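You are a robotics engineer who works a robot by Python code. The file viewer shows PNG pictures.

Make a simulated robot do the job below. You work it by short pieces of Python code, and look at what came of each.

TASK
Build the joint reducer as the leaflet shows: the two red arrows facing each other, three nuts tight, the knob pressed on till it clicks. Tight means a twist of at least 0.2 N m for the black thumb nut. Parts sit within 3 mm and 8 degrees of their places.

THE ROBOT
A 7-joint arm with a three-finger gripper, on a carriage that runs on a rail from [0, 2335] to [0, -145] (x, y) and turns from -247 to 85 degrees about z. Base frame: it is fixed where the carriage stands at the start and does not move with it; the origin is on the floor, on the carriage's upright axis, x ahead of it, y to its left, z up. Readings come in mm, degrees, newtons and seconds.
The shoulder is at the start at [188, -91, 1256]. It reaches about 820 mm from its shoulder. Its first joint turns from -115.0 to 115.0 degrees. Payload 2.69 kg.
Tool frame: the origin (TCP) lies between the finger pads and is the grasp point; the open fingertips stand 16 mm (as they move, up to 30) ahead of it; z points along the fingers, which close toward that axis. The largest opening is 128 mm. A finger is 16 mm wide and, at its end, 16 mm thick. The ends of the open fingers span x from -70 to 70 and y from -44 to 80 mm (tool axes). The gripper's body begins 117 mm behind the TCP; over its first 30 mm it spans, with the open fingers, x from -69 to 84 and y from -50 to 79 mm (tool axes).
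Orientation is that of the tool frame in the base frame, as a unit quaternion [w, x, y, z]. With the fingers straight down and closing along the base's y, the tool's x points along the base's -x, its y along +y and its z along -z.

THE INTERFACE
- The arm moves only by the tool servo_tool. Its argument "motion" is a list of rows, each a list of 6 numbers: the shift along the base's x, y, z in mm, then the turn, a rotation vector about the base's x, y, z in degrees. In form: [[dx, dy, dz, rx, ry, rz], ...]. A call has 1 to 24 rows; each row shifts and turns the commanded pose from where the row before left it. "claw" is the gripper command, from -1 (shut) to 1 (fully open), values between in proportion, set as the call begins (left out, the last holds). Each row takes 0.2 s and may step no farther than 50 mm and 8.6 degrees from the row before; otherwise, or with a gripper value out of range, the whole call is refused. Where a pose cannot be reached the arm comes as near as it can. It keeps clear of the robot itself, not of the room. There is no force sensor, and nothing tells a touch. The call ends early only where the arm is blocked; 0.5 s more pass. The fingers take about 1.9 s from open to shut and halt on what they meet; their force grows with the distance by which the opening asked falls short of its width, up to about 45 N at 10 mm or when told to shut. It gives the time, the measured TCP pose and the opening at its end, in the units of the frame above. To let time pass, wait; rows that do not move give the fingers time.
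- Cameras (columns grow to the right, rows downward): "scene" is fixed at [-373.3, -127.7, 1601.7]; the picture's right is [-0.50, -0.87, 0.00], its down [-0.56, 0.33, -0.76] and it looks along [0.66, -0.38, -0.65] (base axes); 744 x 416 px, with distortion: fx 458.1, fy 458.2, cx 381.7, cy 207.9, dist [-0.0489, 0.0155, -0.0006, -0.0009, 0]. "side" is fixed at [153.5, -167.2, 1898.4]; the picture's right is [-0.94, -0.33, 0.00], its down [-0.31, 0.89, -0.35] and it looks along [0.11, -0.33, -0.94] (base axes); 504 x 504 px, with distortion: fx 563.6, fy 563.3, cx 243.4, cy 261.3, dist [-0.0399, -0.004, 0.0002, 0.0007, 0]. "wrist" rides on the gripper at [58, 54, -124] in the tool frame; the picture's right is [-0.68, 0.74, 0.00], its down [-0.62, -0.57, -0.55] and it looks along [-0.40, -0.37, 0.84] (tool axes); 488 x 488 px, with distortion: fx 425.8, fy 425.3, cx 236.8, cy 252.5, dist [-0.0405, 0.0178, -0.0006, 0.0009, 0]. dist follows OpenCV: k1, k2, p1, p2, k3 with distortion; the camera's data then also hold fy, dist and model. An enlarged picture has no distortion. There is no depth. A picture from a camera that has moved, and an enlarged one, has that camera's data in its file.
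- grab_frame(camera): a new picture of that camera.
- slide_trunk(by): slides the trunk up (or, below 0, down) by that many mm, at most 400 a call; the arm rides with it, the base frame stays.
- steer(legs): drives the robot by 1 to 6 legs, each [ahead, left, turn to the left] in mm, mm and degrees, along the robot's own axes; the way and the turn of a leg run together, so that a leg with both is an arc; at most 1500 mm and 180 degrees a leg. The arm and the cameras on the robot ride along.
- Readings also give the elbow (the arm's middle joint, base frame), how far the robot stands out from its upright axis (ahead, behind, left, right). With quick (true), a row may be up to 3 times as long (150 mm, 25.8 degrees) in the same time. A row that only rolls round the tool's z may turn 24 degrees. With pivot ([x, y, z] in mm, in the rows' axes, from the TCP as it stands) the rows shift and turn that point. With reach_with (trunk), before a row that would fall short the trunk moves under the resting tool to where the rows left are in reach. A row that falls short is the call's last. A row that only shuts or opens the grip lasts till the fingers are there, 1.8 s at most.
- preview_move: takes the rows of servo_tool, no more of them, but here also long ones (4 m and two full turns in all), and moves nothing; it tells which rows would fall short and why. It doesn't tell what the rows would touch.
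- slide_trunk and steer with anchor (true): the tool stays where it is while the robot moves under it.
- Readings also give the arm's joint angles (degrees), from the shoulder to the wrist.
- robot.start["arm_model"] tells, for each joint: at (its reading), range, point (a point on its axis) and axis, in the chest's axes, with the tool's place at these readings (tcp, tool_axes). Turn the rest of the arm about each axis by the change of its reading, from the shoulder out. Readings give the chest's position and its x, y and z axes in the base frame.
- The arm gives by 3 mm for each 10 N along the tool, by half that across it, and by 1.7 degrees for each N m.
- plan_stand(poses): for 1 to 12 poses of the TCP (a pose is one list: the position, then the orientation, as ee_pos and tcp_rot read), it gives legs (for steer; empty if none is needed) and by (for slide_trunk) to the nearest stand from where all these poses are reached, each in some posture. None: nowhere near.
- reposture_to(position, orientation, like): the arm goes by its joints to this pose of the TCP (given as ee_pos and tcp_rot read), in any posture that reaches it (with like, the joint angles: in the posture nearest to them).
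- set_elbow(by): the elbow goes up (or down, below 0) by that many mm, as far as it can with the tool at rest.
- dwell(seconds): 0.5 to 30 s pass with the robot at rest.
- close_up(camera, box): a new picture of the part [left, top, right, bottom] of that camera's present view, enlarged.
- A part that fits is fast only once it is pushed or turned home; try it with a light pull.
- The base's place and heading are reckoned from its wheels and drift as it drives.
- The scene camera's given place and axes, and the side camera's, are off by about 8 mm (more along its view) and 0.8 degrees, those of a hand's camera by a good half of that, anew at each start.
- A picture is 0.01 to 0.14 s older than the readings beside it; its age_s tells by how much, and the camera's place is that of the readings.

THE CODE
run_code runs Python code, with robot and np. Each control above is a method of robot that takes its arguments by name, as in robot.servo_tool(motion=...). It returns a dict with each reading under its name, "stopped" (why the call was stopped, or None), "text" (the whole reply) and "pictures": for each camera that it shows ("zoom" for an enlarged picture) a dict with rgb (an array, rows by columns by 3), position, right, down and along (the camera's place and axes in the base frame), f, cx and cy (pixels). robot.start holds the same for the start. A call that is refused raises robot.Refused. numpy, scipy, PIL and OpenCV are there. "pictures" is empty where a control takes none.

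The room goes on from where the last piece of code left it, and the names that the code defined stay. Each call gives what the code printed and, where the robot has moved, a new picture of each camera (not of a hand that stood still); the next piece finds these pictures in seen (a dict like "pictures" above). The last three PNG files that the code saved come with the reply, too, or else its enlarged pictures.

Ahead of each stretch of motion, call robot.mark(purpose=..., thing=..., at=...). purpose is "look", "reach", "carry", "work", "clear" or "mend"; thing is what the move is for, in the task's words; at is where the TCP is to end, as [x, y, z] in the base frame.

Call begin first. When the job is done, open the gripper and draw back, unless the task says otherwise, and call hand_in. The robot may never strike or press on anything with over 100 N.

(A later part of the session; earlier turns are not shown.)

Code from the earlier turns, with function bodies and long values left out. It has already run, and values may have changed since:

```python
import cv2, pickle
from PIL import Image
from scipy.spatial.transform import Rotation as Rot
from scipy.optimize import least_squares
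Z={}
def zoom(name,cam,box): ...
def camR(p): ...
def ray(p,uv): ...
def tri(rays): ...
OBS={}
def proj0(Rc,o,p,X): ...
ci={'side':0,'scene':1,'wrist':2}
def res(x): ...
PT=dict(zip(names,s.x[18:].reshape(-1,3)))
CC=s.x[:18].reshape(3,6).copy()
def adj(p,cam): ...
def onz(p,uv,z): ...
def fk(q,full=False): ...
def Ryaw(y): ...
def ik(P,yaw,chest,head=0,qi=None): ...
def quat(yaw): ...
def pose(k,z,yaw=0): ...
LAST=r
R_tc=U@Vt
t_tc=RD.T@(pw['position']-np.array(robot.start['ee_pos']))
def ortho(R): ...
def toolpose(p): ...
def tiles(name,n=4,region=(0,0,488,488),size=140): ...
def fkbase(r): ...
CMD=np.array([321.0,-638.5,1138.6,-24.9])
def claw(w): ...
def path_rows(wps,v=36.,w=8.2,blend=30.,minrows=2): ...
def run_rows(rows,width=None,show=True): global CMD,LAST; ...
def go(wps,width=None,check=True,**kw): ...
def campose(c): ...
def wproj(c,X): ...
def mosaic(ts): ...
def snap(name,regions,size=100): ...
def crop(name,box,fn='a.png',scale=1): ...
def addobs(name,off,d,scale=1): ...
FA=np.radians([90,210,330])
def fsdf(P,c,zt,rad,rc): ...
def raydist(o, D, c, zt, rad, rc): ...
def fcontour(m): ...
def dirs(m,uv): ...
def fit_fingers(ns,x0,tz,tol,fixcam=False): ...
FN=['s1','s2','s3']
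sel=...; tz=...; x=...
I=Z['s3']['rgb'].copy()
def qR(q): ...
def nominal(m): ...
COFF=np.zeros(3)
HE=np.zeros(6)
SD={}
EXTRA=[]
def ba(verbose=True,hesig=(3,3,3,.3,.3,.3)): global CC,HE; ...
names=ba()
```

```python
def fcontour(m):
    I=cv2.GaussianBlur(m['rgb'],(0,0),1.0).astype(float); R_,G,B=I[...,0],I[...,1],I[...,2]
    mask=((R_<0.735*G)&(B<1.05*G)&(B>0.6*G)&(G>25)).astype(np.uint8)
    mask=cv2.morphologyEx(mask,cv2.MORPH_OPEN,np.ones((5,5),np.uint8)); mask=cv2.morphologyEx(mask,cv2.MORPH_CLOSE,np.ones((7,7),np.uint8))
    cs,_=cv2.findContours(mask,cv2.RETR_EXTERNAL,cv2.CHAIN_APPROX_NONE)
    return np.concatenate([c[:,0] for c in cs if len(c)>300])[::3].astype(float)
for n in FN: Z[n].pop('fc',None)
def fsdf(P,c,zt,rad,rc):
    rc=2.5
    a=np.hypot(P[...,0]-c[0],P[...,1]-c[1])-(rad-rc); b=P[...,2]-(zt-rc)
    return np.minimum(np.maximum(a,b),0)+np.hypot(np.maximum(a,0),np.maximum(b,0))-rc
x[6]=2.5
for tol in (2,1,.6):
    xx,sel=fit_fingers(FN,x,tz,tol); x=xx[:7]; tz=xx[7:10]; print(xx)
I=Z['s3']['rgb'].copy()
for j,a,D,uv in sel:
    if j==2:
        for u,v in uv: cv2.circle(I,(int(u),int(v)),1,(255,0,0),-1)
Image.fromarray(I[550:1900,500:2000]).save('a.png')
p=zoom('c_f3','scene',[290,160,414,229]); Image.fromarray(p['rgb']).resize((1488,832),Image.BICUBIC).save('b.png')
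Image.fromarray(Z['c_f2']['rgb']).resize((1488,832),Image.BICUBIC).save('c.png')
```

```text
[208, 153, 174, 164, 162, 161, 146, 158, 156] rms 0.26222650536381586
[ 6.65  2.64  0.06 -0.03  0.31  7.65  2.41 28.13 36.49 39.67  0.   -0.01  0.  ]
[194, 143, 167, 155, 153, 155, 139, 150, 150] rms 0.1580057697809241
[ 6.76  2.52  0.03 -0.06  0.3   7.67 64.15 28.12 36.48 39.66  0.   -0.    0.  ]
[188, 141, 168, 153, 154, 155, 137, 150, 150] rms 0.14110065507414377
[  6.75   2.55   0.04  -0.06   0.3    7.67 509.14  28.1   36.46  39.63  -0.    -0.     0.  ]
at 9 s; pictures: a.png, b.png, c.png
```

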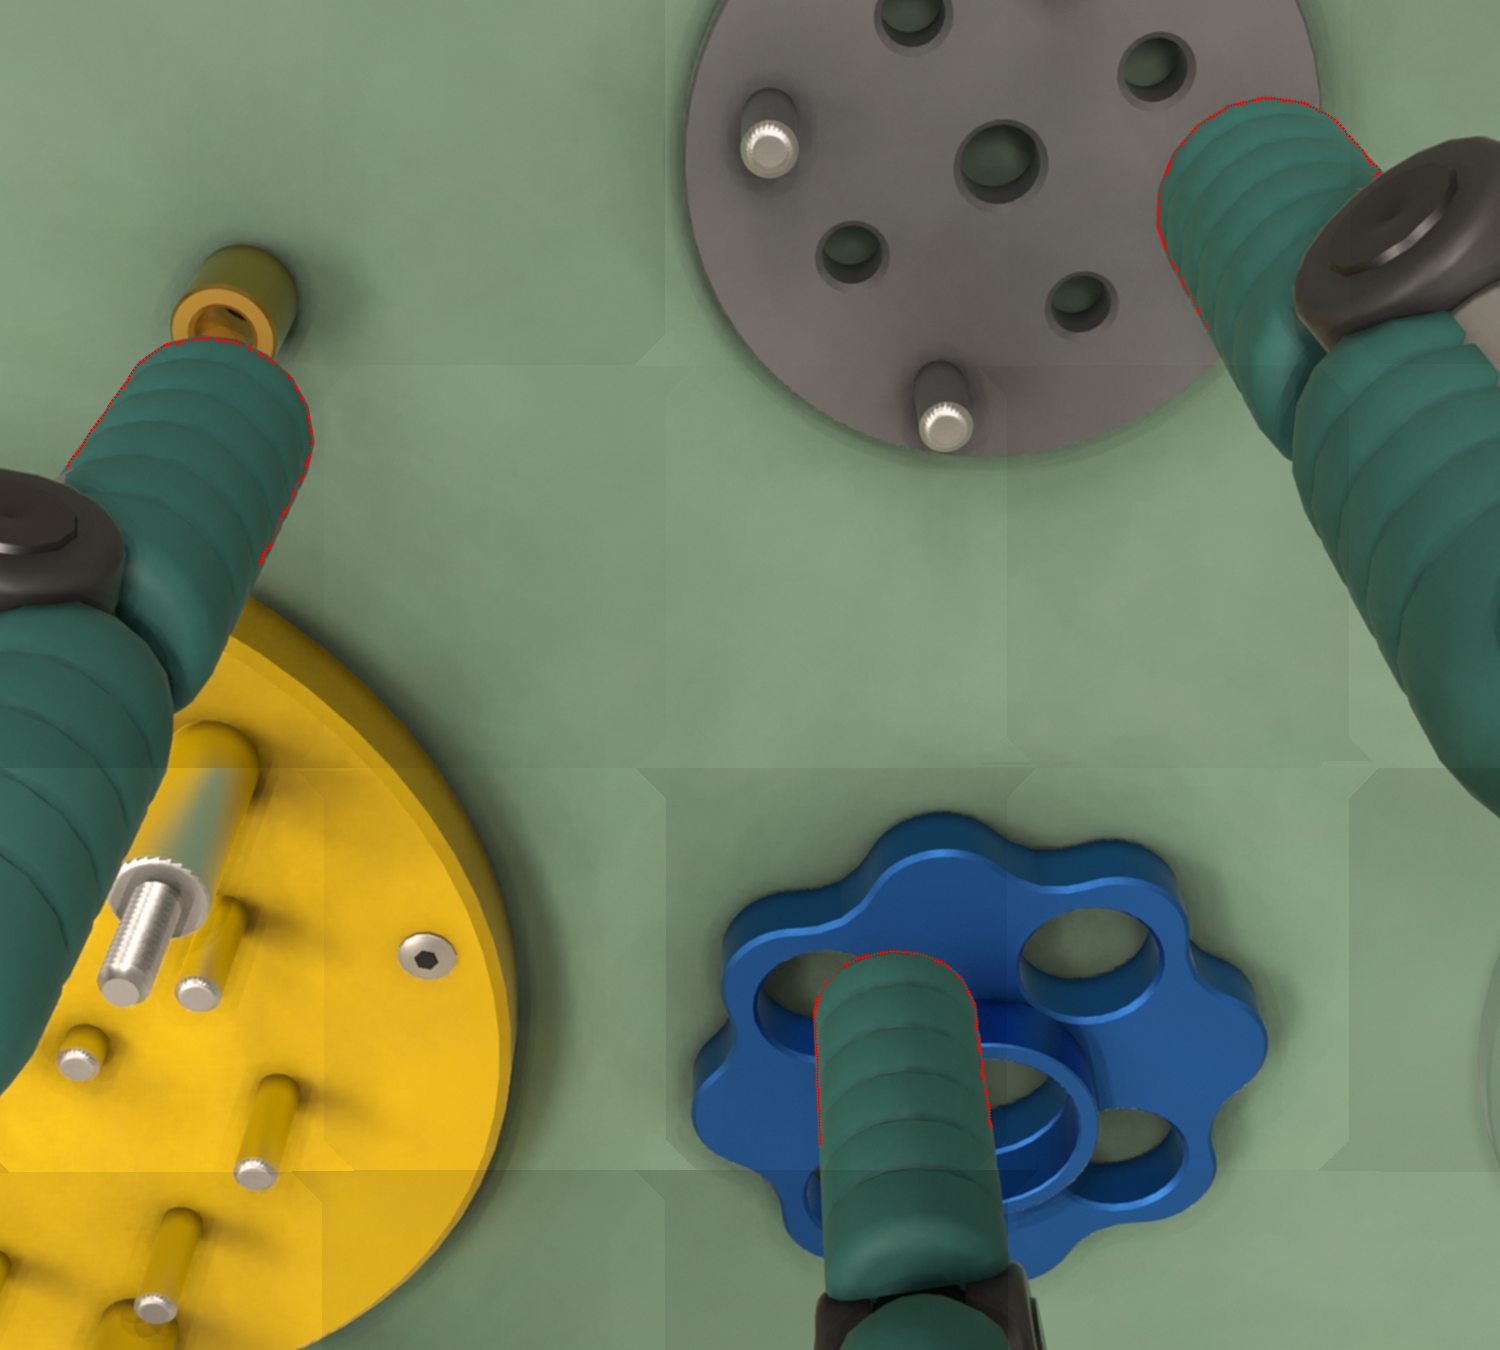

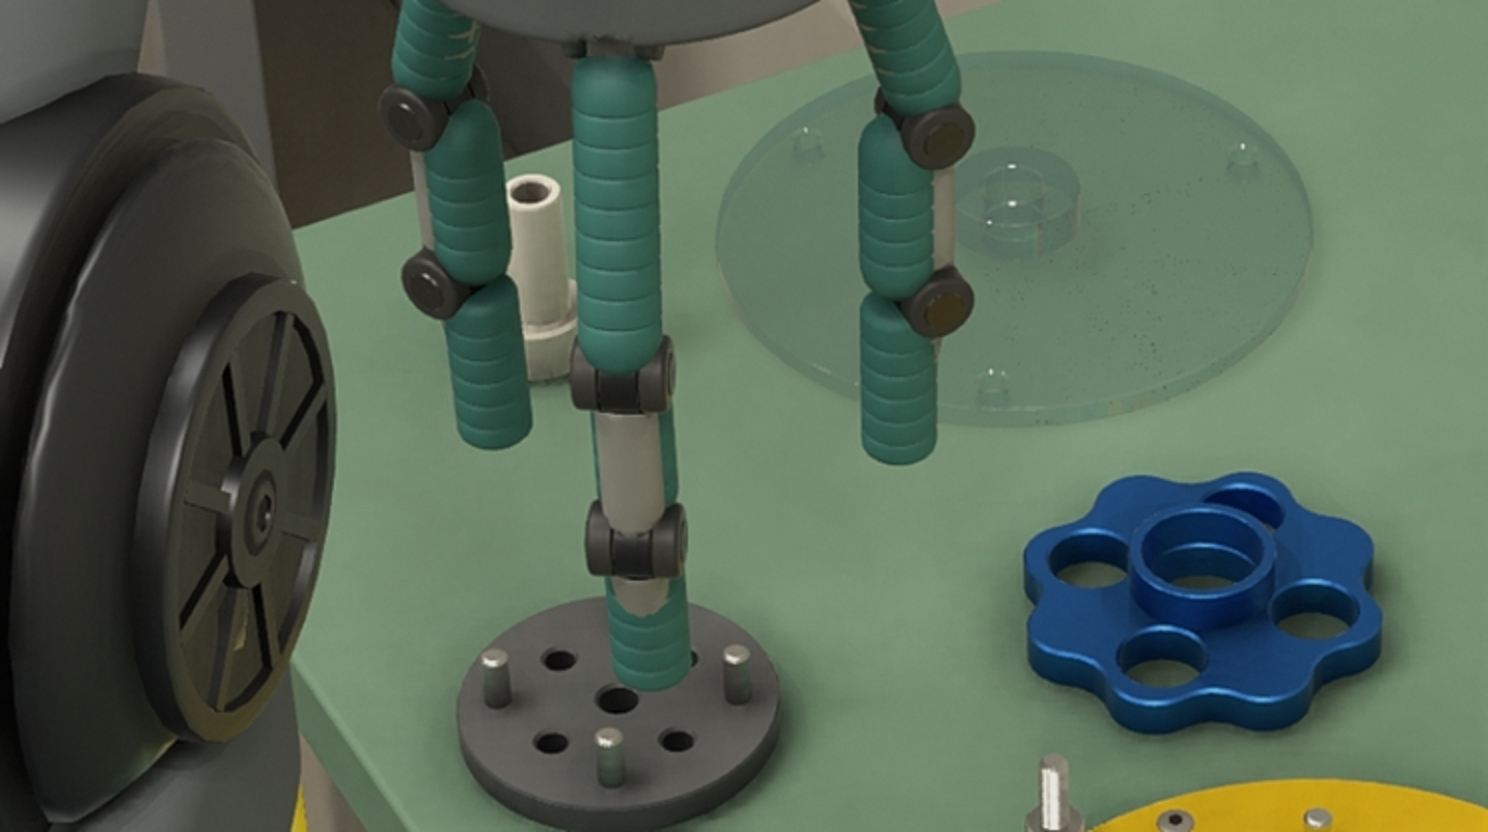

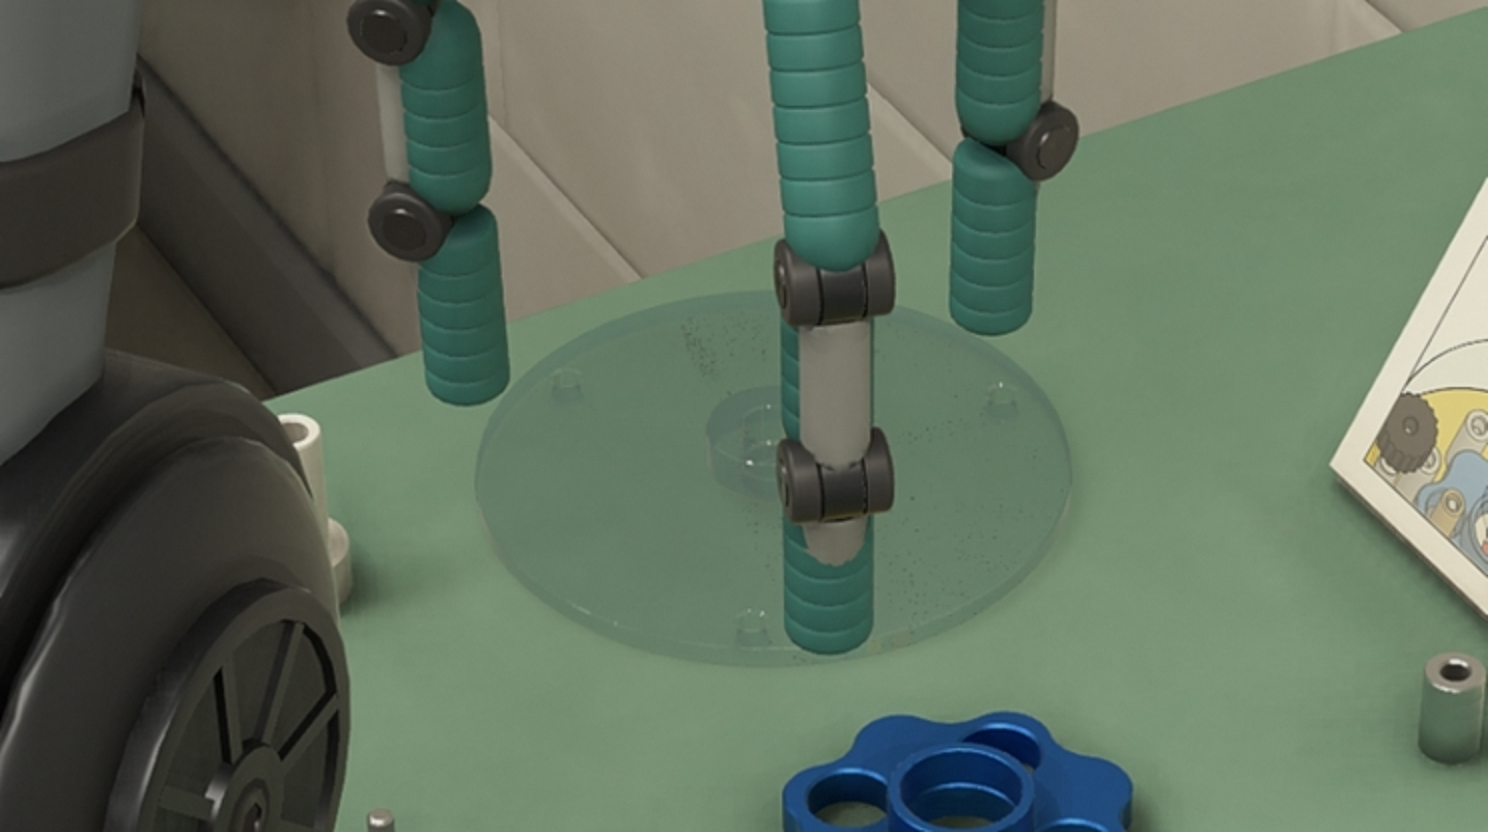

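```python
def fixedcam(p):
    cc=CC[ci[p['cam']]]; p['o']=p['position']+cc[:3]; p['R']=Rot.from_rotvec(np.radians(cc[3:])).as_matrix()@camR(p); return p
def tool_of(n):
    m=Z[n]; Rt=m['R']@(Rot.from_rotvec(np.radians(HE[3:])).as_matrix()@R_tc).T; return m['o']-Rt@(t_tc+HE[:3]),Rt
def fcont2(m):
    I=cv2.resize(m['rgb'],None,fx=3,fy=3,interpolation=cv2.INTER_CUBIC).astype(float); I=cv2.GaussianBlur(I,(0,0),1.5); R_,G,B=I[...,0],I[...,1],I[...,2]
    mask=((R_<0.62*G)&(B<1.05*G)&(B>0.6*G)&(G>25)).astype(np.uint8)
    cs,_=cv2.findContours(mask,cv2.RETR_EXTERNAL,cv2.CHAIN_APPROX_NONE)
    return (np.concatenate([c[:,0] for c in cs if len(c)>200])[::2]+.5)/3-.5
def fit_scene(n,pn,tz0):
    p=fixedcam(Z[pn]); P,Rt=tool_of(n); o=Rt.T@(p['o']-P); uv=fcont2(p); D=dirs(p,uv)@p['R'].T@Rt; w=Z[n]['w']
    y=np.array([0,0,tz0,0,7.7])
    for tol in (4,2,1):
        sel=[]
        for a in FA:
            rho=w/2+8+y[3]; d,zc=raydist(o,D,(y[0]+rho*np.cos(a),y[1]+rho*np.sin(a)),y[2],y[4],2.5); k=(abs(d)<tol)&(zc>y[2]-12); sel.append(D[k])
        def f(y):
            rho=w/2+8+y[3]; return np.concatenate([raydist(o,S,(y[0]+rho*np.cos(a),y[1]+rho*np.sin(a)),y[2],y[4],2.5)[0]/.2 for a,S in zip(FA,sel)])
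        s=least_squares(f,y,loss='soft_l1'); y=s.x
    print(n,[len(S) for S in sel],'dx,dy,tz,drho,rad',y,'rms',np.std(s.fun)*.2)
fit_scene('s2','c_f2',32); fit_scene('s3','c_f3',35); print(HE)
```

```text
s2 [2310, 2310, 2310] dx,dy,tz,drho,rad [ 769.65 -268.72 -575.24  -58.05    0.11] rms 9.119789303308229e-10
s3 [2738, 2738, 2738] dx,dy,tz,drho,rad [ 672.39 -558.99 -687.13  -49.      0.11] rms 1.873501330520111e-09
[ 6.23  1.67 -3.79  0.27 -0.04  0.04]
at 9 s; pictures: none, as the robot has not moved
```

```python
def prj(p,X): return proj0(p['R'],p['o'],p,X)
p=fixedcam(Z['c_f3']); uv=fcont2(p); I=cv2.resize(p['rgb'],None,fx=2,fy=2,interpolation=cv2.INTER_CUBIC)
for u,v in uv: cv2.circle(I,(int(2*u),int(2*v)),0,(255,0,0),-1)
P,Rt=tool_of('s3'); print(P,Rt)
for a in FA:
    for zt,col in ((35.8,(255,255,0)),(27.5,(255,0,255))):
        th=np.linspace(0,2*np.pi,40); X=P+np.c_[49*np.cos(a)+6*np.cos(th),49*np.sin(a)+6*np.sin(th),zt+0*th]@Rt.T
        cv2.polylines(I,[(prj(p,X)*2).astype(np.int32)],True,col,1)
Image.fromarray(I).save('a.png')
```

```text
[ 420.48 -469.7   904.85] [[-0.45  0.89 -0.  ]
 [ 0.89  0.45  0.  ]
 [ 0.   -0.   -1.  ]]
at 9 s; pictures: a.png
```

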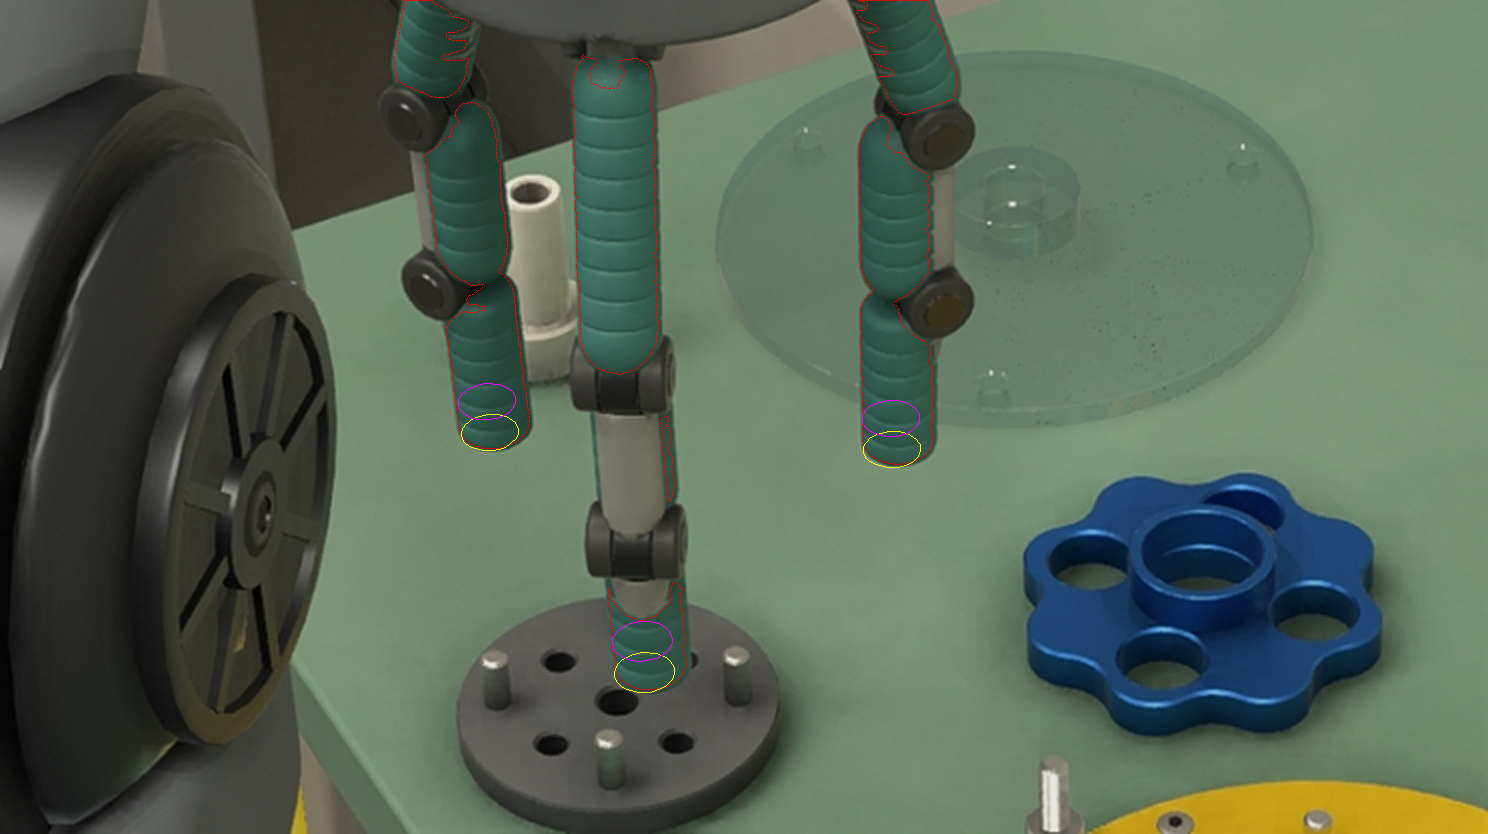

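```python
t_tc0=t_tc.copy(); R_tc0=R_tc.copy()
HEP=np.array([6.75,2.55,-12.1,0.04,-0.06,0.3])
import inspect
def ba(verbose=True,hesig=(.3,.3,.01,.15,.15,.15)):
    global HE,CC
    cnt={}
    for n in OBS:
        for k in OBS[n]: cnt[k]=cnt.get(k,0)+1
    names=sorted(k for k in cnt if cnt[k]>1 or k in PT); idx={k:i for i,k in enumerate(names)}
    ws=[n for n in OBS if Z[n]['cam']=='wrist']; nom={n:nominal(Z[n]) for n in ws}
    for k in names:
        if k not in PT: PT[k]=tri([ray(Z[n],OBS[n][k]) for n in OBS if k in OBS[n]])[0]
    X0=np.array([PT[k] for k in names]); nw=len(ws)
    ob={n:([idx[k] for k in OBS[n] if k in idx],np.array([OBS[n][k] for k in OBS[n] if k in idx],float)) for n in OBS}
    def cam(x,n):
        p=Z[n]
        if p['cam']=='wrist':
            d=x[18+6*ws.index(n):][:6]; P,Rt=nom[n]; Rt=Rot.from_rotvec(np.radians(d[3:])).as_matrix()@Rt
            return P+d[:3]+Rt@(t_tc+x[12:15]),Rt@Rot.from_rotvec(np.radians(x[15:18])).as_matrix()@R_tc
        cc=x[6*ci[p['cam']]:][:6]; return p['position']+cc[:3],Rot.from_rotvec(np.radians(cc[3:])).as_matrix()@camR(p)
    def res(x):
        X=x[18+6*nw:].reshape(-1,3); out=[]
        for n in OBS:
            o,Rc=cam(x,n); out.append(((proj0(Rc,o,Z[n],X[ob[n][0]])-ob[n][1])/0.7).ravel())
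        out+=[x[:12]/np.array([10,10,10,.8,.8,.8]*2),(x[12:18]-HEP)/np.array(hesig),(x[18:18+6*nw].reshape(-1,6)/[.4,.4,.4,.06,.06,.06]).ravel(),((X-X0)/200).ravel()]
        for grp in [['P%d'%i for i in range(9)],['scA','scB','scC'],['S0','S1','S2'],['g0','g1'],['at','a1','a2'],['kc','kh0','kh1','kh2','kh3'],['kp0','kp1','kp2','kp3'],['r%d'%i for i in range(9)],['b%d'%i for i in range(4)]]+EXTRA:
            z=np.array([X[idx[k],2] for k in grp if k in idx and cnt[k]>0])
            if len(z)>1: out.append((z-z.mean())/0.03)
        return np.concatenate(out)
    x0=np.r_[CC[:2].ravel(),HE,np.concatenate([SD.get(n,np.zeros(6)) for n in ws]),X0.ravel()]
    s=least_squares(res,x0,loss='soft_l1',f_scale=2.); x=s.x
    cov=np.linalg.inv(s.jac.T@s.jac); sd=np.sqrt(np.diag(cov))
    CC[:2]=x[:12].reshape(2,6); HE=x[12:18].copy()
    for i,n in enumerate(ws): SD[n]=x[18+6*i:][:6].copy()
    for k,X in zip(names,x[18+6*nw:].reshape(-1,3)): PT[k]=X.copy()
    for n in OBS:
        o,Rc=cam(x,n); Z[n]['o'],Z[n]['R']=o,Rc
        e=np.linalg.norm(proj0(Rc,o,Z[n],x[18+6*nw:].reshape(-1,3)[ob[n][0]])-ob[n][1],axis=1)
        if verbose: print(n,len(e),'rms %.2f'%np.sqrt((e**2).mean()),'max %.1f'%e.max(),names[ob[n][0][e.argmax()]],SD.get(n,''))
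    print('cost',s.cost,'HE',HE,'+-',sd[12:18]); return names
OBS['c_base'].update(b0=(97,149),r1=(574.5,46),r5=(416.5,373.5),r3=(576.5,396),b1=(673.5,363))
OBS['s_base'].update(r5=(463,404))
addobs('c_f3',(0,0),dict(blue=(1203,544),kc=(617,699),kp1=(609,737),kp0=(737,653),kp2=(495,657),E=(532,190),scA=(1177,821)),scale=2)
OBS['c_f3'].pop('kp0');OBS['c_f3'].pop('kp1');OBS['c_f3'].pop('kp2')
names=ba(); print(CC[:2])
for k in names: print(k,PT[k])
def tipz(w): return 30-(70-np.sqrt(70**2-(w/2-22.5)**2))
def circ(p,X,r,n=60):
    th=np.linspace(0,2*np.pi,n); return prj(p,np.array(X)+np.c_[r*np.cos(th),r*np.sin(th),0*th])
def overlay(n,cs,box=None,fn='a.png',scale=2):
    p=Z[n]
    if 'o' not in p: fixedcam(p)
    pts=[circ(p,X,r) for X,r in cs]
    if box is None:
        a=np.concatenate(pts); box=[max(0,int(a[:,0].min()-40)),max(0,int(a[:,1].min()-40)),int(a[:,0].max()+40),int(a[:,1].max()+40)]
    l,t,r,b=box; I=cv2.resize(np.ascontiguousarray(p['rgb'][t:b,l:r]),None,fx=scale,fy=scale,interpolation=cv2.INTER_CUBIC)
    cols=[(255,0,0),(0,255,255),(255,0,255),(0,0,255),(255,255,0)]
    for i,q in enumerate(pts):
        for u,v in ((q-[l,t]+.5)*scale-.5): cv2.circle(I,(int(round(u*8)),int(round(v*8))),8,cols[i%5],-1,cv2.LINE_AA,3)
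    Image.fromarray(I).save(fn)
k=PT['kc']
overlay('c_car',[(k,34),(k-[0,0,7],34)],fn='a.png',scale=5)
overlay('c_base',[(np.r_[PT['C'][:2],PT['at'][2]],75),(np.r_[PT['C'][:2],PT['at'][2]-12],77)],fn='b.png',scale=3)
```

```text
s_base 22 rms 0.63 max 1.2 r5 
c_base 23 rms 0.68 max 1.5 S1 
s_car 10 rms 0.90 max 2.1 kp3 
c_car 10 rms 0.73 max 1.1 kp2 
s2 31 rms 0.71 max 2.0 C [ 0.49  0.16 -0.66  0.    0.02 -0.02]
s3 22 rms 0.70 max 1.8 C [-0.07  0.01  0.47 -0.05 -0.04 -0.01]
s1 7 rms 0.24 max 0.5 S1 [-0.38 -0.18  0.12 -0.01  0.04  0.04]
c_f3 4 rms 1.68 max 3.0 blue 
cost 68.32892954366817 HE [  6.81   2.58 -12.1    0.16  -0.13   0.23] +- [0.3  0.29 0.01 0.08 0.09 0.12]
[[-1.08  2.09 -8.31  0.26 -0.05 -0.07]
 [-4.99  0.    0.61  0.4  -0.28  0.73]]
C [ 280.86 -540.59  850.35]
E [ 573.94 -504.34  848.86]
P0 [ 280.62 -494.29  830.41]
P1 [ 251.06 -505.04  830.41]
P2 [ 235.46 -532.23  830.41]
P3 [ 241.02 -563.35  830.41]
P4 [ 265.18 -583.39  830.4 ]
P5 [ 296.47 -583.32  830.41]
P6 [ 320.53 -563.17  830.41]
P7 [ 325.94 -532.12  830.41]
P8 [ 310.23 -505.04  830.41]
S0 [ 334.14 -509.22  859.47]
S1 [ 280.7  -602.21  859.47]
S2 [ 226.97 -509.46  859.48]
a1 [ 288.51 -466.37  812.88]
a2 [ 272.66 -466.36  812.88]
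at [ 280.61 -483.18  812.88]
b0 [ 359.11 -456.15  816.11]
b1 [ 148.19 -593.31  816.11]
b2 [ 143.71 -665.44  816.11]
blue [ 415.46 -590.42  821.27]
g0 [ 298.3  -547.56  818.2 ]
g1 [ 263.17 -533.02  818.2 ]
kc [ 447.33 -462.99  808.64]
kh0 [ 452.66 -481.32  808.64]
kh1 [ 429.03 -468.68  808.63]
kh2 [ 441.8  -445.01  808.64]
kh3 [ 465.5  -457.74  808.64]
kp0 [ 469.92 -475.7   821.05]
kp1 [ 434.68 -486.43  821.05]
kp2 [ 424.23 -451.04  821.05]
kp3 [ 459.55 -440.5   821.06]
r0 [ 394.25 -706.72  822.33]
r1 [ 308.33 -656.59  822.33]
r2 [ 208.62 -690.99  822.33]
r3 [ 148.68 -549.12  822.33]
r5 [ 186.92 -503.97  822.33]
scA [ 349.32 -546.2   813.78]
scB [ 241.26 -596.76  813.78]
scC [ 251.52 -477.85  813.78]
at 9 s; pictures: a.png, b.png
```

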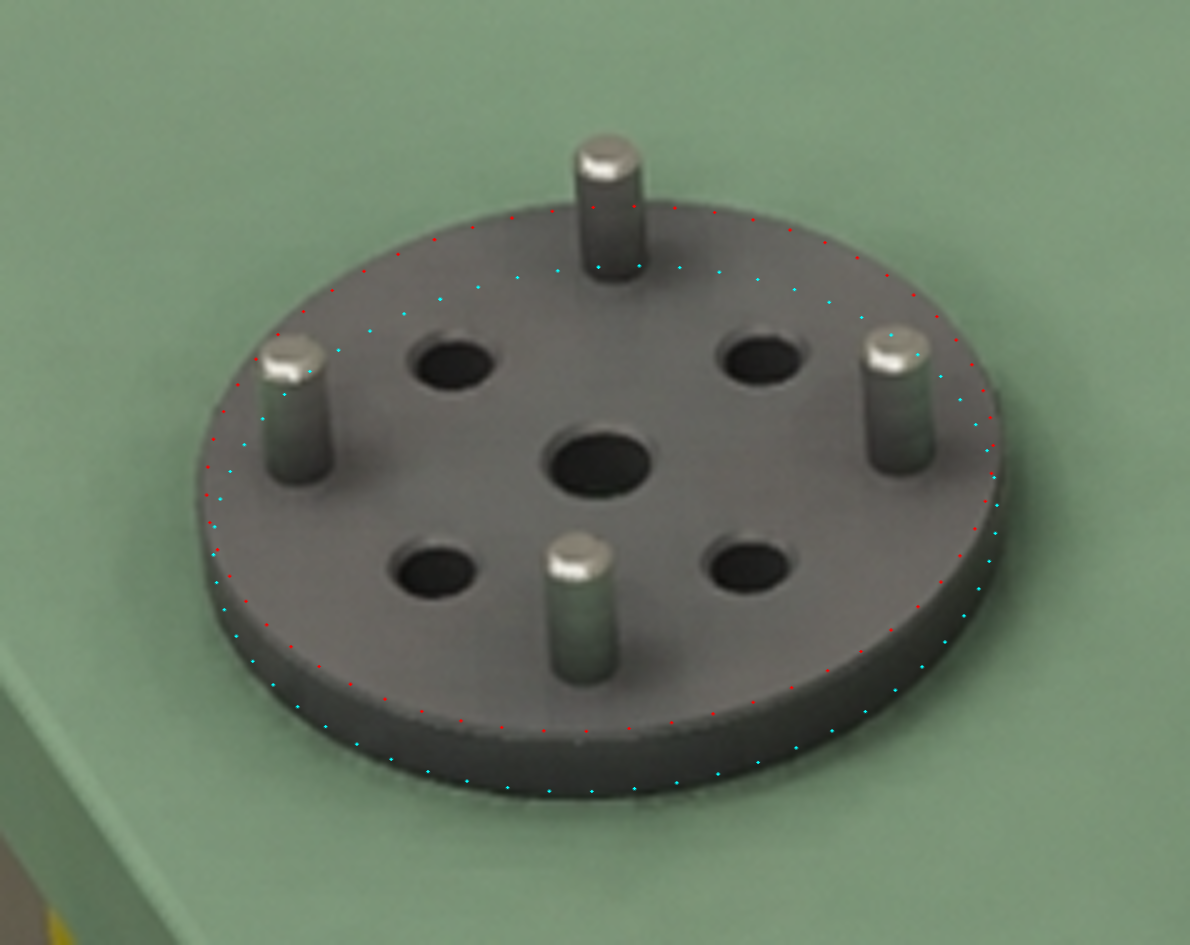

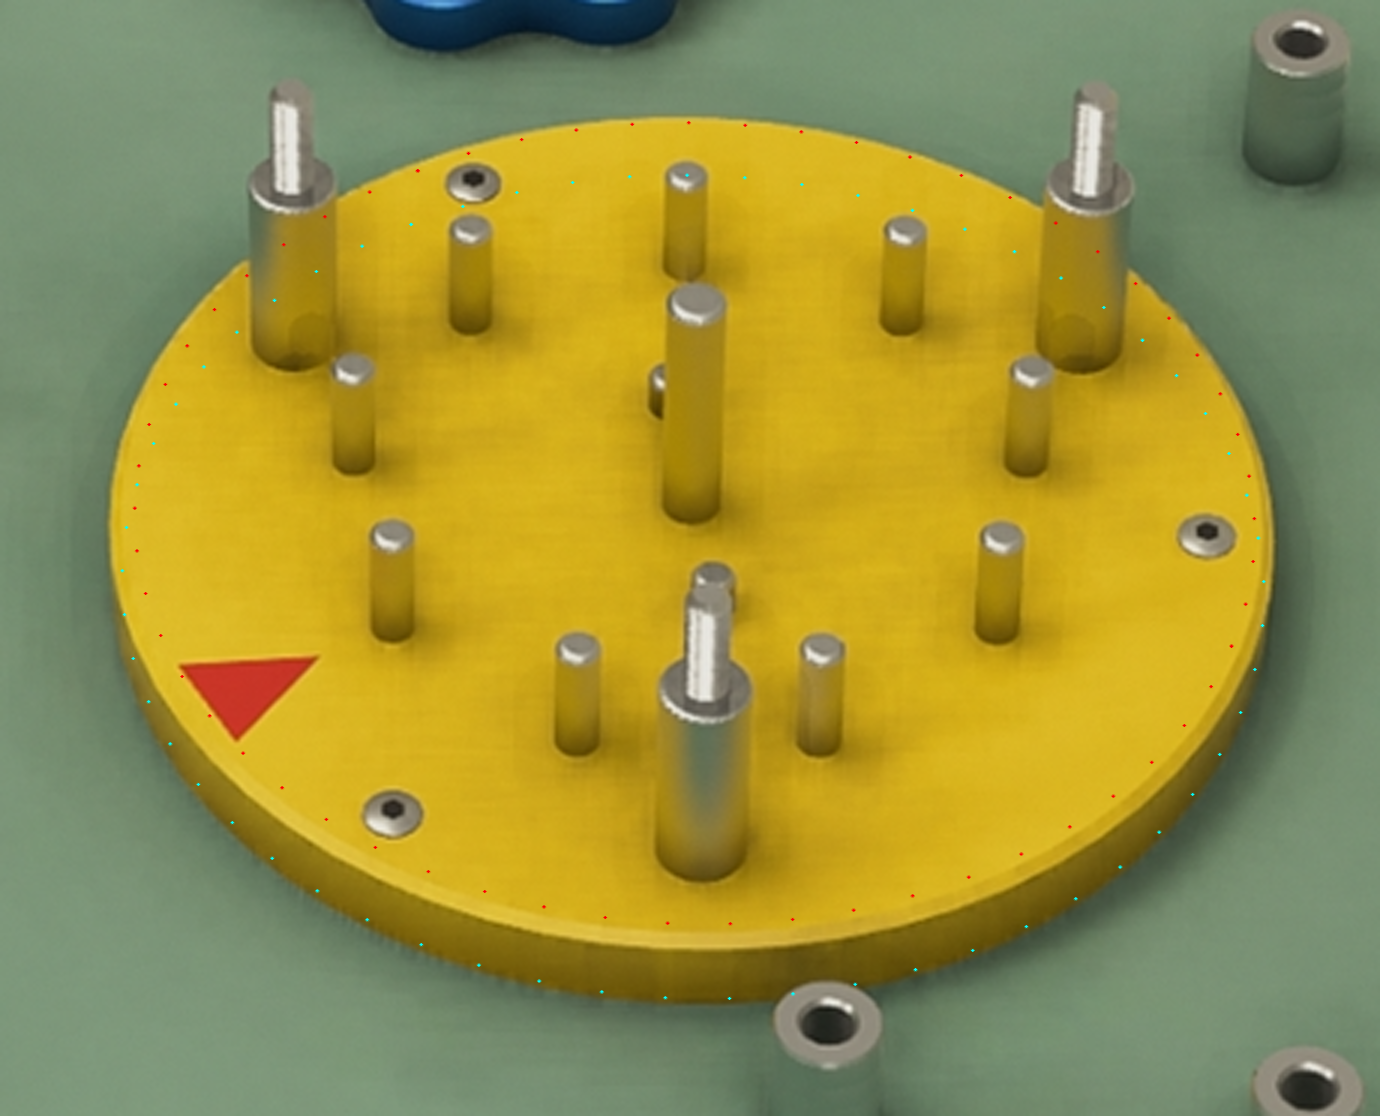

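```python
from scipy.ndimage import map_coordinates, gaussian_filter1d
def chanf(C,mode):
    R_,G,B=C[...,0],C[...,1],C[...,2]; S=R_+G+B+15
    if mode=='yel': return (R_+G-2*B)/S*200
    if mode=='lum': return np.log(S)*100
    if mode=='dark': return -np.log(S)*100
    if mode=='grn': return (G-R_)/S*600
    if mode=='ngrn': return -(G-R_)/S*600
    if mode=='nyel': return -(R_+G-2*B)/S*200
    if mode=='blue': return (B-R_)/S*200
    if mode=='nblue': return -(B-R_)/S*200
def sample(p,X):
    uv=prj(p,X); sh=uv.shape[:-1]; mx=uv[...,0].reshape(sh[0],-1).astype(np.float32); my=uv[...,1].reshape(sh[0],-1).astype(np.float32)
    return cv2.remap(p['rgb'],mx,my,cv2.INTER_LINEAR).astype(float).reshape(*sh,3)
def orthopatch(p,X,half,res=0.05):
    g=np.arange(-half,half+1e-6,res); gx,gy=np.meshgrid(g,-g); return sample(p,np.stack([X[0]+gx,X[1]+gy,X[2]+0*gx],-1)),g
def fingermask(C):
    R_,G,B=C[...,0],C[...,1],C[...,2]; return ((R_<0.72*G)&(B<1.05*G)&(B>0.65*G))|(C.sum(-1)<3)
def detect(p,X,r,mode,search=2.0,rtol=0.3,arc=(0,360),thr=25,fixr=False):
    # circle on the level plane through X; the channel rises outward at its edge
    X=np.array(X,float); th=np.radians(np.linspace(arc[0],arc[1],max(48,int(r*6)),endpoint=False)); E=np.c_[np.cos(th),np.sin(th)]
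    res=0.05 if r<15 else 0.1; half=r+search+rtol+1.2
    C,g=orthopatch(p,X,half,res); bad=fingermask(C); bad=cv2.dilate(cv2.morphologyEx(bad.astype(np.uint8),cv2.MORPH_OPEN,np.ones((7,7),np.uint8)),np.ones((13,13),np.uint8))
    F=cv2.GaussianBlur(chanf(C,'lum' if mode=='any' else mode),(0,0),0.08/res); Gy,Gx=np.gradient(F,res); Gy=-Gy; Gx[bad>0]=0; Gy[bad>0]=0
    def rg(x,y,ex,ey):
        c=[(half-y)/res,(x+half)/res]; v=map_coordinates(Gx,c,order=1)*ex+map_coordinates(Gy,c,order=1)*ey
        return abs(v) if mode=='any' else v
    gs=np.arange(-search,search+1e-6,0.1); best=(-1e9,)
    cx,cy=np.meshgrid(gs,gs)
    for rr in r+np.arange(-rtol,rtol+1e-6,0.1):
        sc=np.clip(rg(cx[...,None]+rr*E[:,0],cy[...,None]+rr*E[:,1],E[:,0],E[:,1]),-3*thr,3*thr).mean(-1); i=np.unravel_index(sc.argmax(),sc.shape)
        if sc[i]>best[0]: best=(sc[i],cx[i],cy[i],rr)
    c=np.array(best[1:]); d=np.arange(-.3,.301,.02)
    for it in range(2):
        rr=c[2]+d[None]; v=rg(c[0]+rr*E[:,:1],c[1]+rr*E[:,1:],E[:,:1],E[:,1:]); i=v.argmax(1); ok=(v.max(1)>thr)&(i>0)&(i<len(d)-1)
        if ok.sum()<8: return None
        Q=c[:2]+(c[2]+d[i])[:,None]*E; Q=Q[ok]
        s=least_squares(lambda c:np.r_[np.hypot(*(Q-c[:2]).T)-c[2],(c[2]-r)*(30 if fixr else 0.01)],c,loss='cauchy',f_scale=.05); c=s.x
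    return dict(X=X+[c[0],c[1],0],r=c[2],frac=float((abs(s.fun[:-1])<.1).sum()/len(th)),Q=np.c_[Q+X[:2],np.full(len(Q),X[2])])
FEAT={}
for i in range(9): PT['P%de'%i]=PT['P%d'%i]-[0,0,1]; FEAT['P%de'%i]=(2.9,'yel')
for k in('g0','g1'): PT[k+'e']=PT[k]-[0,0,1]; FEAT[k+'e']=(2.9,'yel')
PT['Ce']=PT['C']-[0,0,1]; FEAT['Ce']=(3.9,'yel')
for k in('scA','scB','scC'): PT[k+'e']=PT[k]-[0,0,.8]; FEAT[k+'e']=(4.0,'yel')
for k in('S0','S1','S2'): PT[k+'e']=PT[k]-[0,0,16]; FEAT[k+'e']=(6.0,'yel')
for k in('kh0','kh1','kh2','kh3'): FEAT[k]=(4.2,'any')
FEAT['kc']=(5.1,'any')
for k in('kp0','kp1','kp2','kp3'): PT[k+'e']=PT[k]-[0,0,1]; FEAT[k+'e']=(2.9,'dark')
for n in('s2','s3'):
    for k,(r_,md) in FEAT.items():
        d=detect(Z[n],PT[k],r_,md,search=1.5,rtol=.4)
        if d: print(n,k,d['X']-PT[k],round(d['r'],2),round(d['frac'],2))
```

```text
s2 P0e [ 0.07 -0.05  0.  ] 2.86 0.69
s2 P1e [-0.14 -0.17  0.  ] 3.06 0.94
s2 P2e [-0.09 -0.39  0.  ] 2.86 0.52
s2 P4e [-0.27 -0.18  0.  ] 3.06 0.94
s2 P6e [-0.16 -0.09  0.  ] 3.02 0.75
s2 P7e [-0.09 -0.2   0.  ] 2.99 0.48
s2 P8e [0.07 0.   0.  ] 2.82 0.58
s2 g0e [ 0.12 -0.13  0.  ] 2.82 0.52
s2 g1e [ 0.02 -0.28  0.  ] 2.85 0.69
s2 scAe [-0.04 -0.01  0.  ] 3.91 1.0
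s2 scBe [-0.12 -0.04  0.  ] 3.99 0.96
s2 scCe [-0.15  0.03  0.  ] 3.86 1.0
s2 S0e [0.02 0.32 0.  ] 5.96 0.79
s2 S1e [0.17 0.99 0.  ] 5.87 0.38
s2 S2e [0.37 0.43 0.  ] 5.97 0.77
s2 kh0 [ 0.   -0.32  0.  ] 4.17 1.0
s2 kh1 [-0.01 -0.2   0.  ] 4.17 1.0
s2 kh2 [-0.   -0.21  0.  ] 4.16 1.0
s2 kh3 [-0.04 -0.26  0.  ] 4.17 1.0
s2 kc [-0.1  -0.44  0.  ] 5.17 1.0
s2 kp0e [-0.05 -0.24  0.  ] 2.56 0.6
s2 kp1e [ 0.12 -0.26  0.  ] 2.74 0.69
s2 kp2e [-0.25 -0.26  0.  ] 2.55 0.48
s2 kp3e [-0.21 -0.07  0.  ] 2.56 0.52
s3 P0e [-0.18  0.26  0.  ] 2.63 0.29
s3 P4e [-0.6  -0.36  0.  ] 3.11 0.69
s3 P5e [-0.42 -0.47  0.  ] 3.17 0.85
s3 P6e [-0.36 -0.31  0.  ] 3.09 0.9
s3 P7e [-0.35 -0.32  0.  ] 3.05 0.9
s3 g0e [-0.52 -0.29  0.  ] 3.09 0.85
s3 Ce [-0.86  0.08  0.  ] 4.2 0.54
s3 scAe [-0.13 -0.09  0.  ] 4.03 0.98
s3 scBe [-0.19 -0.04  0.  ] 4.02 0.73
s3 S0e [0.61 0.69 0.  ] 6.01 0.54
s3 S1e [1.21 2.06 0.  ] 5.41 0.33
s3 kh0 [-0.05 -0.27  0.  ] 4.19 0.79
s3 kh1 [-0.08 -0.14  0.  ] 4.19 0.79
s3 kh2 [-0.08 -0.15  0.  ] 4.19 0.94
s3 kh3 [-0.11 -0.19  0.  ] 4.19 0.9
s3 kc [-0.59 -0.03  0.  ] 4.68 0.56
s3 kp1e [ 0.07 -0.18  0.  ] 3.04 1.0
s3 kp2e [-0.07 -0.2   0.  ] 3.04 0.98
s3 kp3e [ 0.02 -0.16  0.  ] 3.02 0.98
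at 9 s; pictures: none, as the robot has not moved
```

```python
TAB=801.7
COFF=np.array([0.4,0.2,0.2])
for k in FEAT:
    if k[0] in 'Pg' or k[:2]=='kp': FEAT[k]=(3.05,FEAT[k][1])
FEAT['Ce']=(4.05,'yel')
for k in('S0','S1','S2'): PT[k+'e']=PT[k]-[0,0,16.8]
robot.mark(purpose='reach',thing='grey carrier disc of the joint reducer',at=[447,-463,832])
go([[446.9,-463.4,862,-70.8],[446.9,-463.4,832.0,-70.8]],width=82,v=25,blend=20)
m=snap('s4',[(60,80,430,420)])
crop('s4',(300,400,2300,2300),'a.png',0.6)
p=zoom('c_f4','scene',[290,180,414,249]); Image.fromarray(p['rgb']).resize((1488,832),Image.BICUBIC).save('b.png')
```

```text
t 10.0 cmd [ 446.9 -463.4  832.   -70.8] err [-0.6  0.4 -2.3] [ 0.25 -0.04  0.08] w 82.0 q [  3.  13.  46. 116.  -5.  21.  24.] stop None
at 10 s; pictures: scene, wrist, side, a.png, b.png
```

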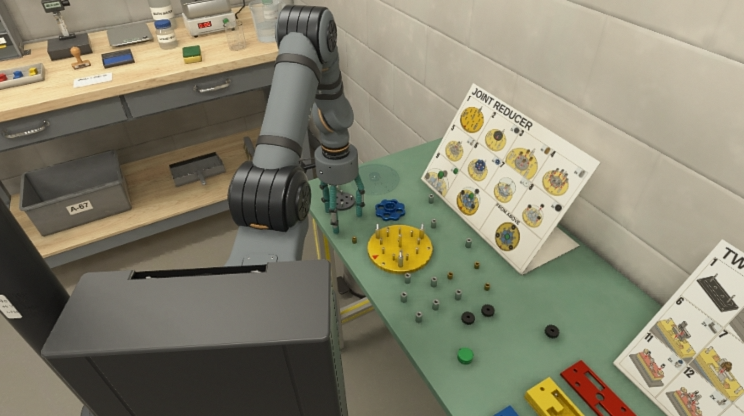

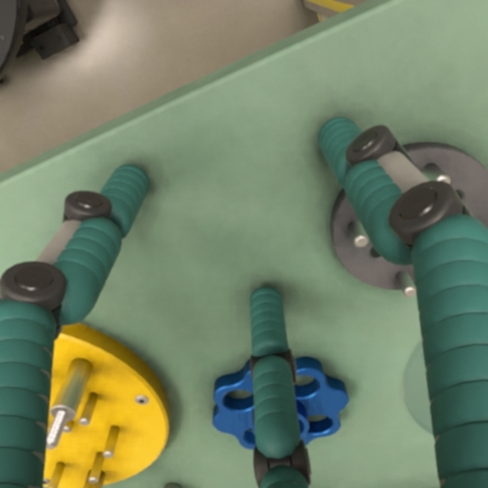

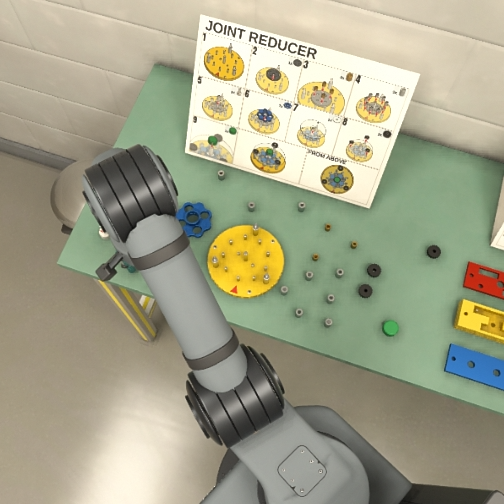

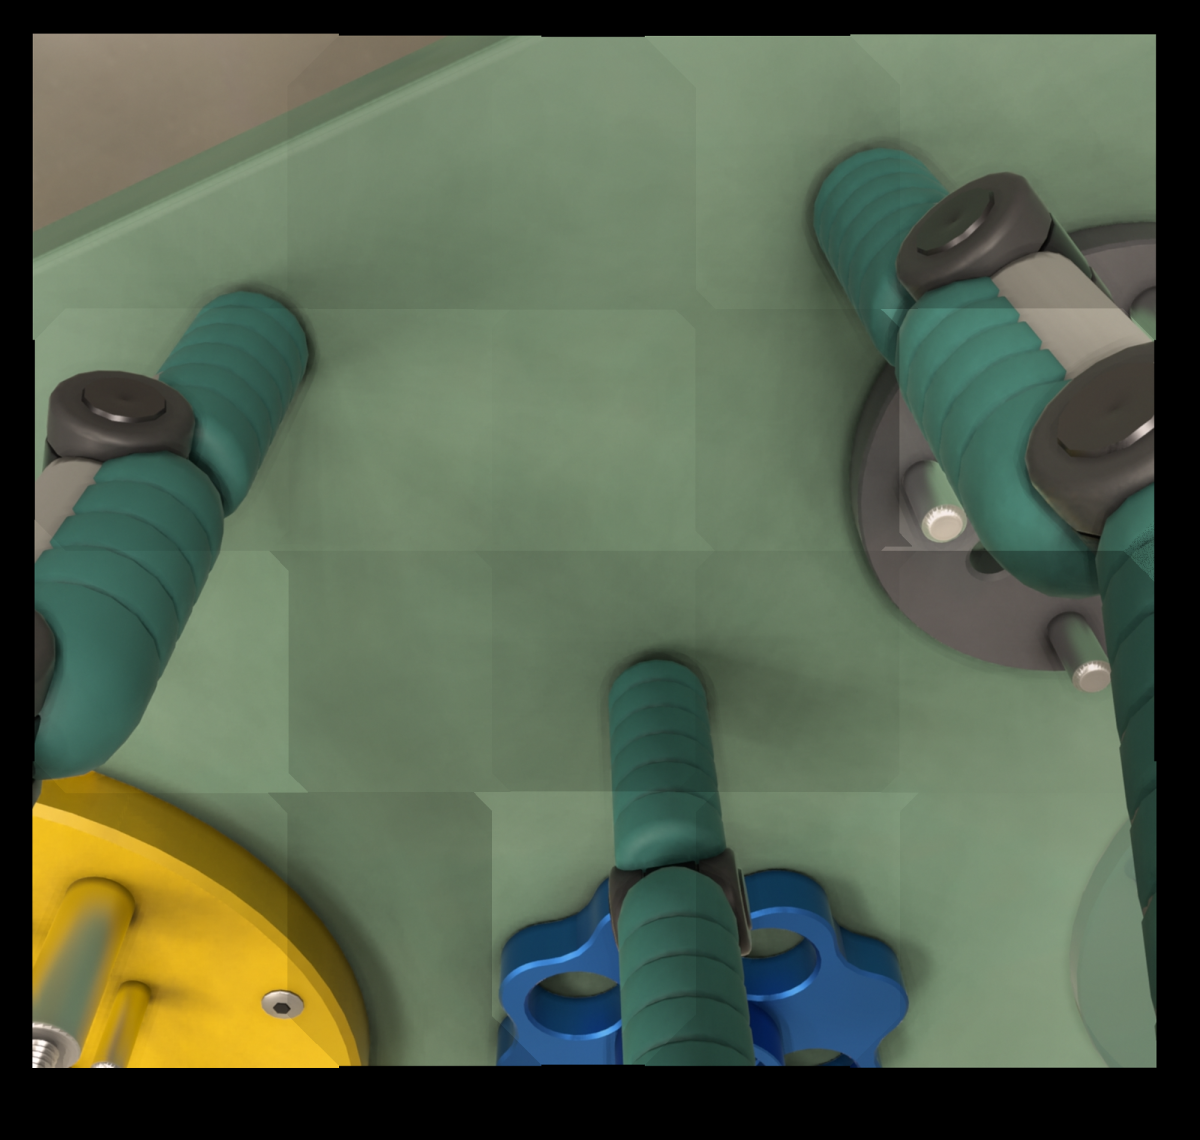

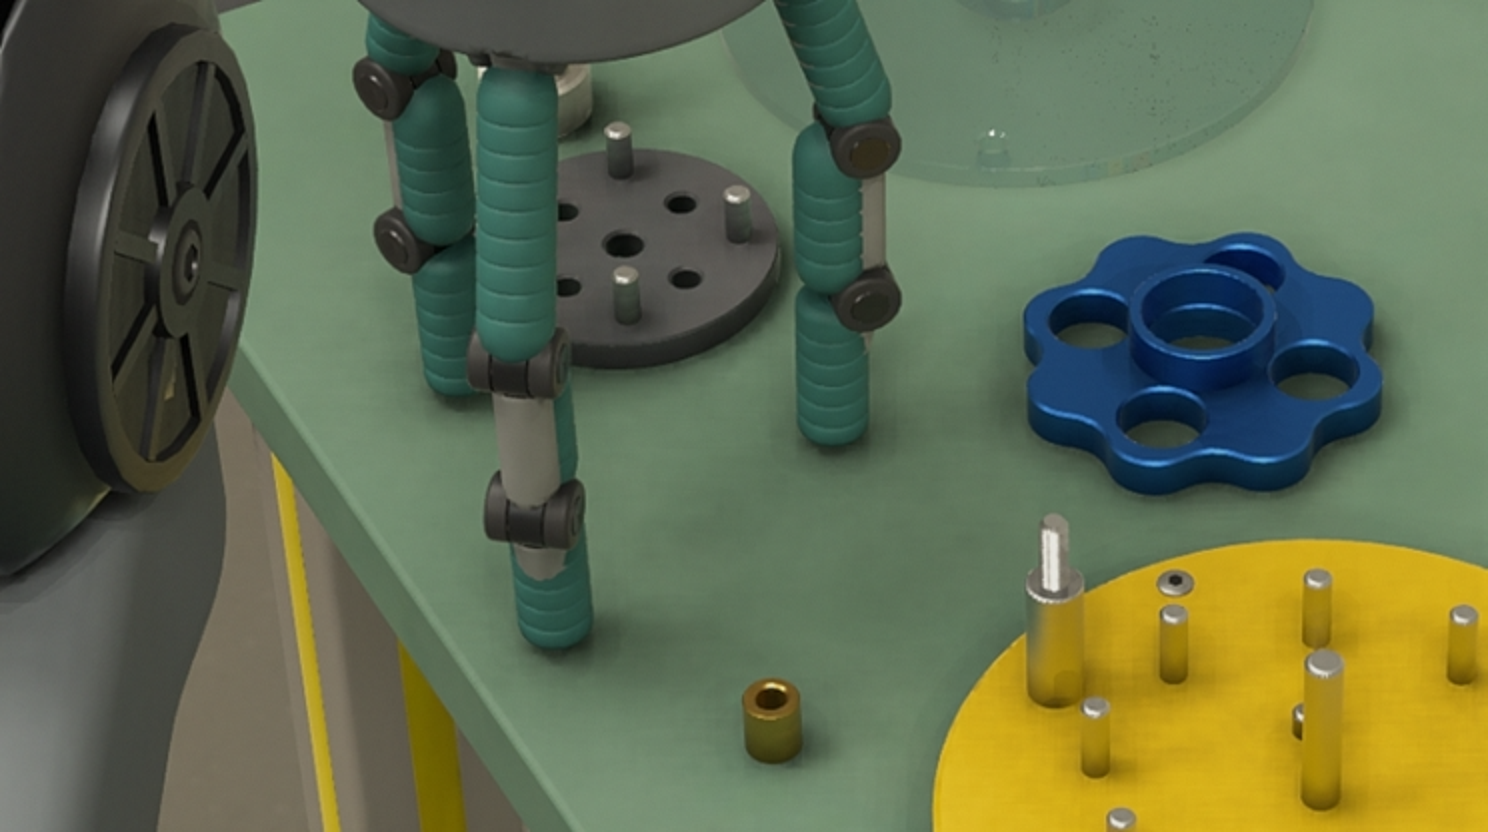

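```python
def onz2(p,uv,z):
    if 'o' not in p: fixedcam(p)
    d=p['R']@np.array([(uv[0]-p['cx'])/p['f'],(uv[1]-p['cy'])/p['f'],1]); return p['o']+d*(z-p['o'][2])/d[2]
h=lambda u,v:((u+.5)/2-.5,(v+.5)/2-.5)
p=Z['c_f4']
print('centre',onz2(p,h(624,244),808.64),'pins',[onz2(p,h(*a),821.05) for a in((618,130),(737,193),(626,274))])
print('blue',onz2(p,h(1203,305),821.27),PT['blue'],'b0',onz2(p,h(771,695),816.1),PT['b0'])
print(LAST['text']); print(toolpose(Z['s4'])[0],fkbase(LAST))
CMDs=CMD.copy(); CMD=np.array([420,-470,905,-63.]); print(np.array(path_rows([[446.9,-463.4,862,-70.8],[446.9,-463.4,832.0,-70.8]],v=25,blend=20))); CMD=CMDs
p=zoom('c_g4','scene',[300,150,424,219]); p=zoom('s_g4','side',[70,140,190,260])
```

```text
centre [ 513.32 -495.9   808.64] pins [array([ 537.03, -506.59,  821.05]), array([ 502.97, -520.06,  821.05]), array([ 489.73, -486.03,  821.05])]
blue [ 416.64 -591.51  821.27] [ 415.46 -590.42  821.27] b0 [ 359.22 -456.18  816.1 ] [ 359.11 -456.15  816.11]
time: 10.0
ee_pos: [446.3, -463.0, 829.7]
tcp_rot: [-0.001, 0.579, 0.816, 0.002]
gripper_width: 82.0
joint angles: [3.2, 12.9, 46.4, 115.5, -4.7, 21.0, 23.6]
elbow: [369.7, -391.6, 1321.3]
joints allow a turn about the tool's z of: [160.0, -210.0]
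trunk travel left (down, up): [-763.0, 227.0]
robot x, y, heading: [-0.9, -142.3, -25.2]
stands out: [614.0, 1245.0, 2488.0, 244.0]
chest position: [0.4, -141.4, 1148.1]
chest axes: [[0.9066, -0.422, -0.0001], [0.422, 0.9066, 0.0], [0.0, 0.0, 1.0]]
[ 447.36 -463.72  829.51] [ 448.42 -461.86  829.95]
[[  2.78   0.68  -4.44   0.     0.    -0.8 ]
 [  8.33   2.04 -13.31   0.     0.    -2.41]
 [ 10.51   2.58 -18.1    0.     0.    -3.05]
 [  5.23   1.28 -20.27   0.     0.    -1.52]
 [  0.06   0.01 -12.66   0.     0.    -0.02]
 [  0.     0.    -4.22   0.     0.     0.  ]]
at 10 s; pictures: 152_zoom.png, 153_zoom.png
```

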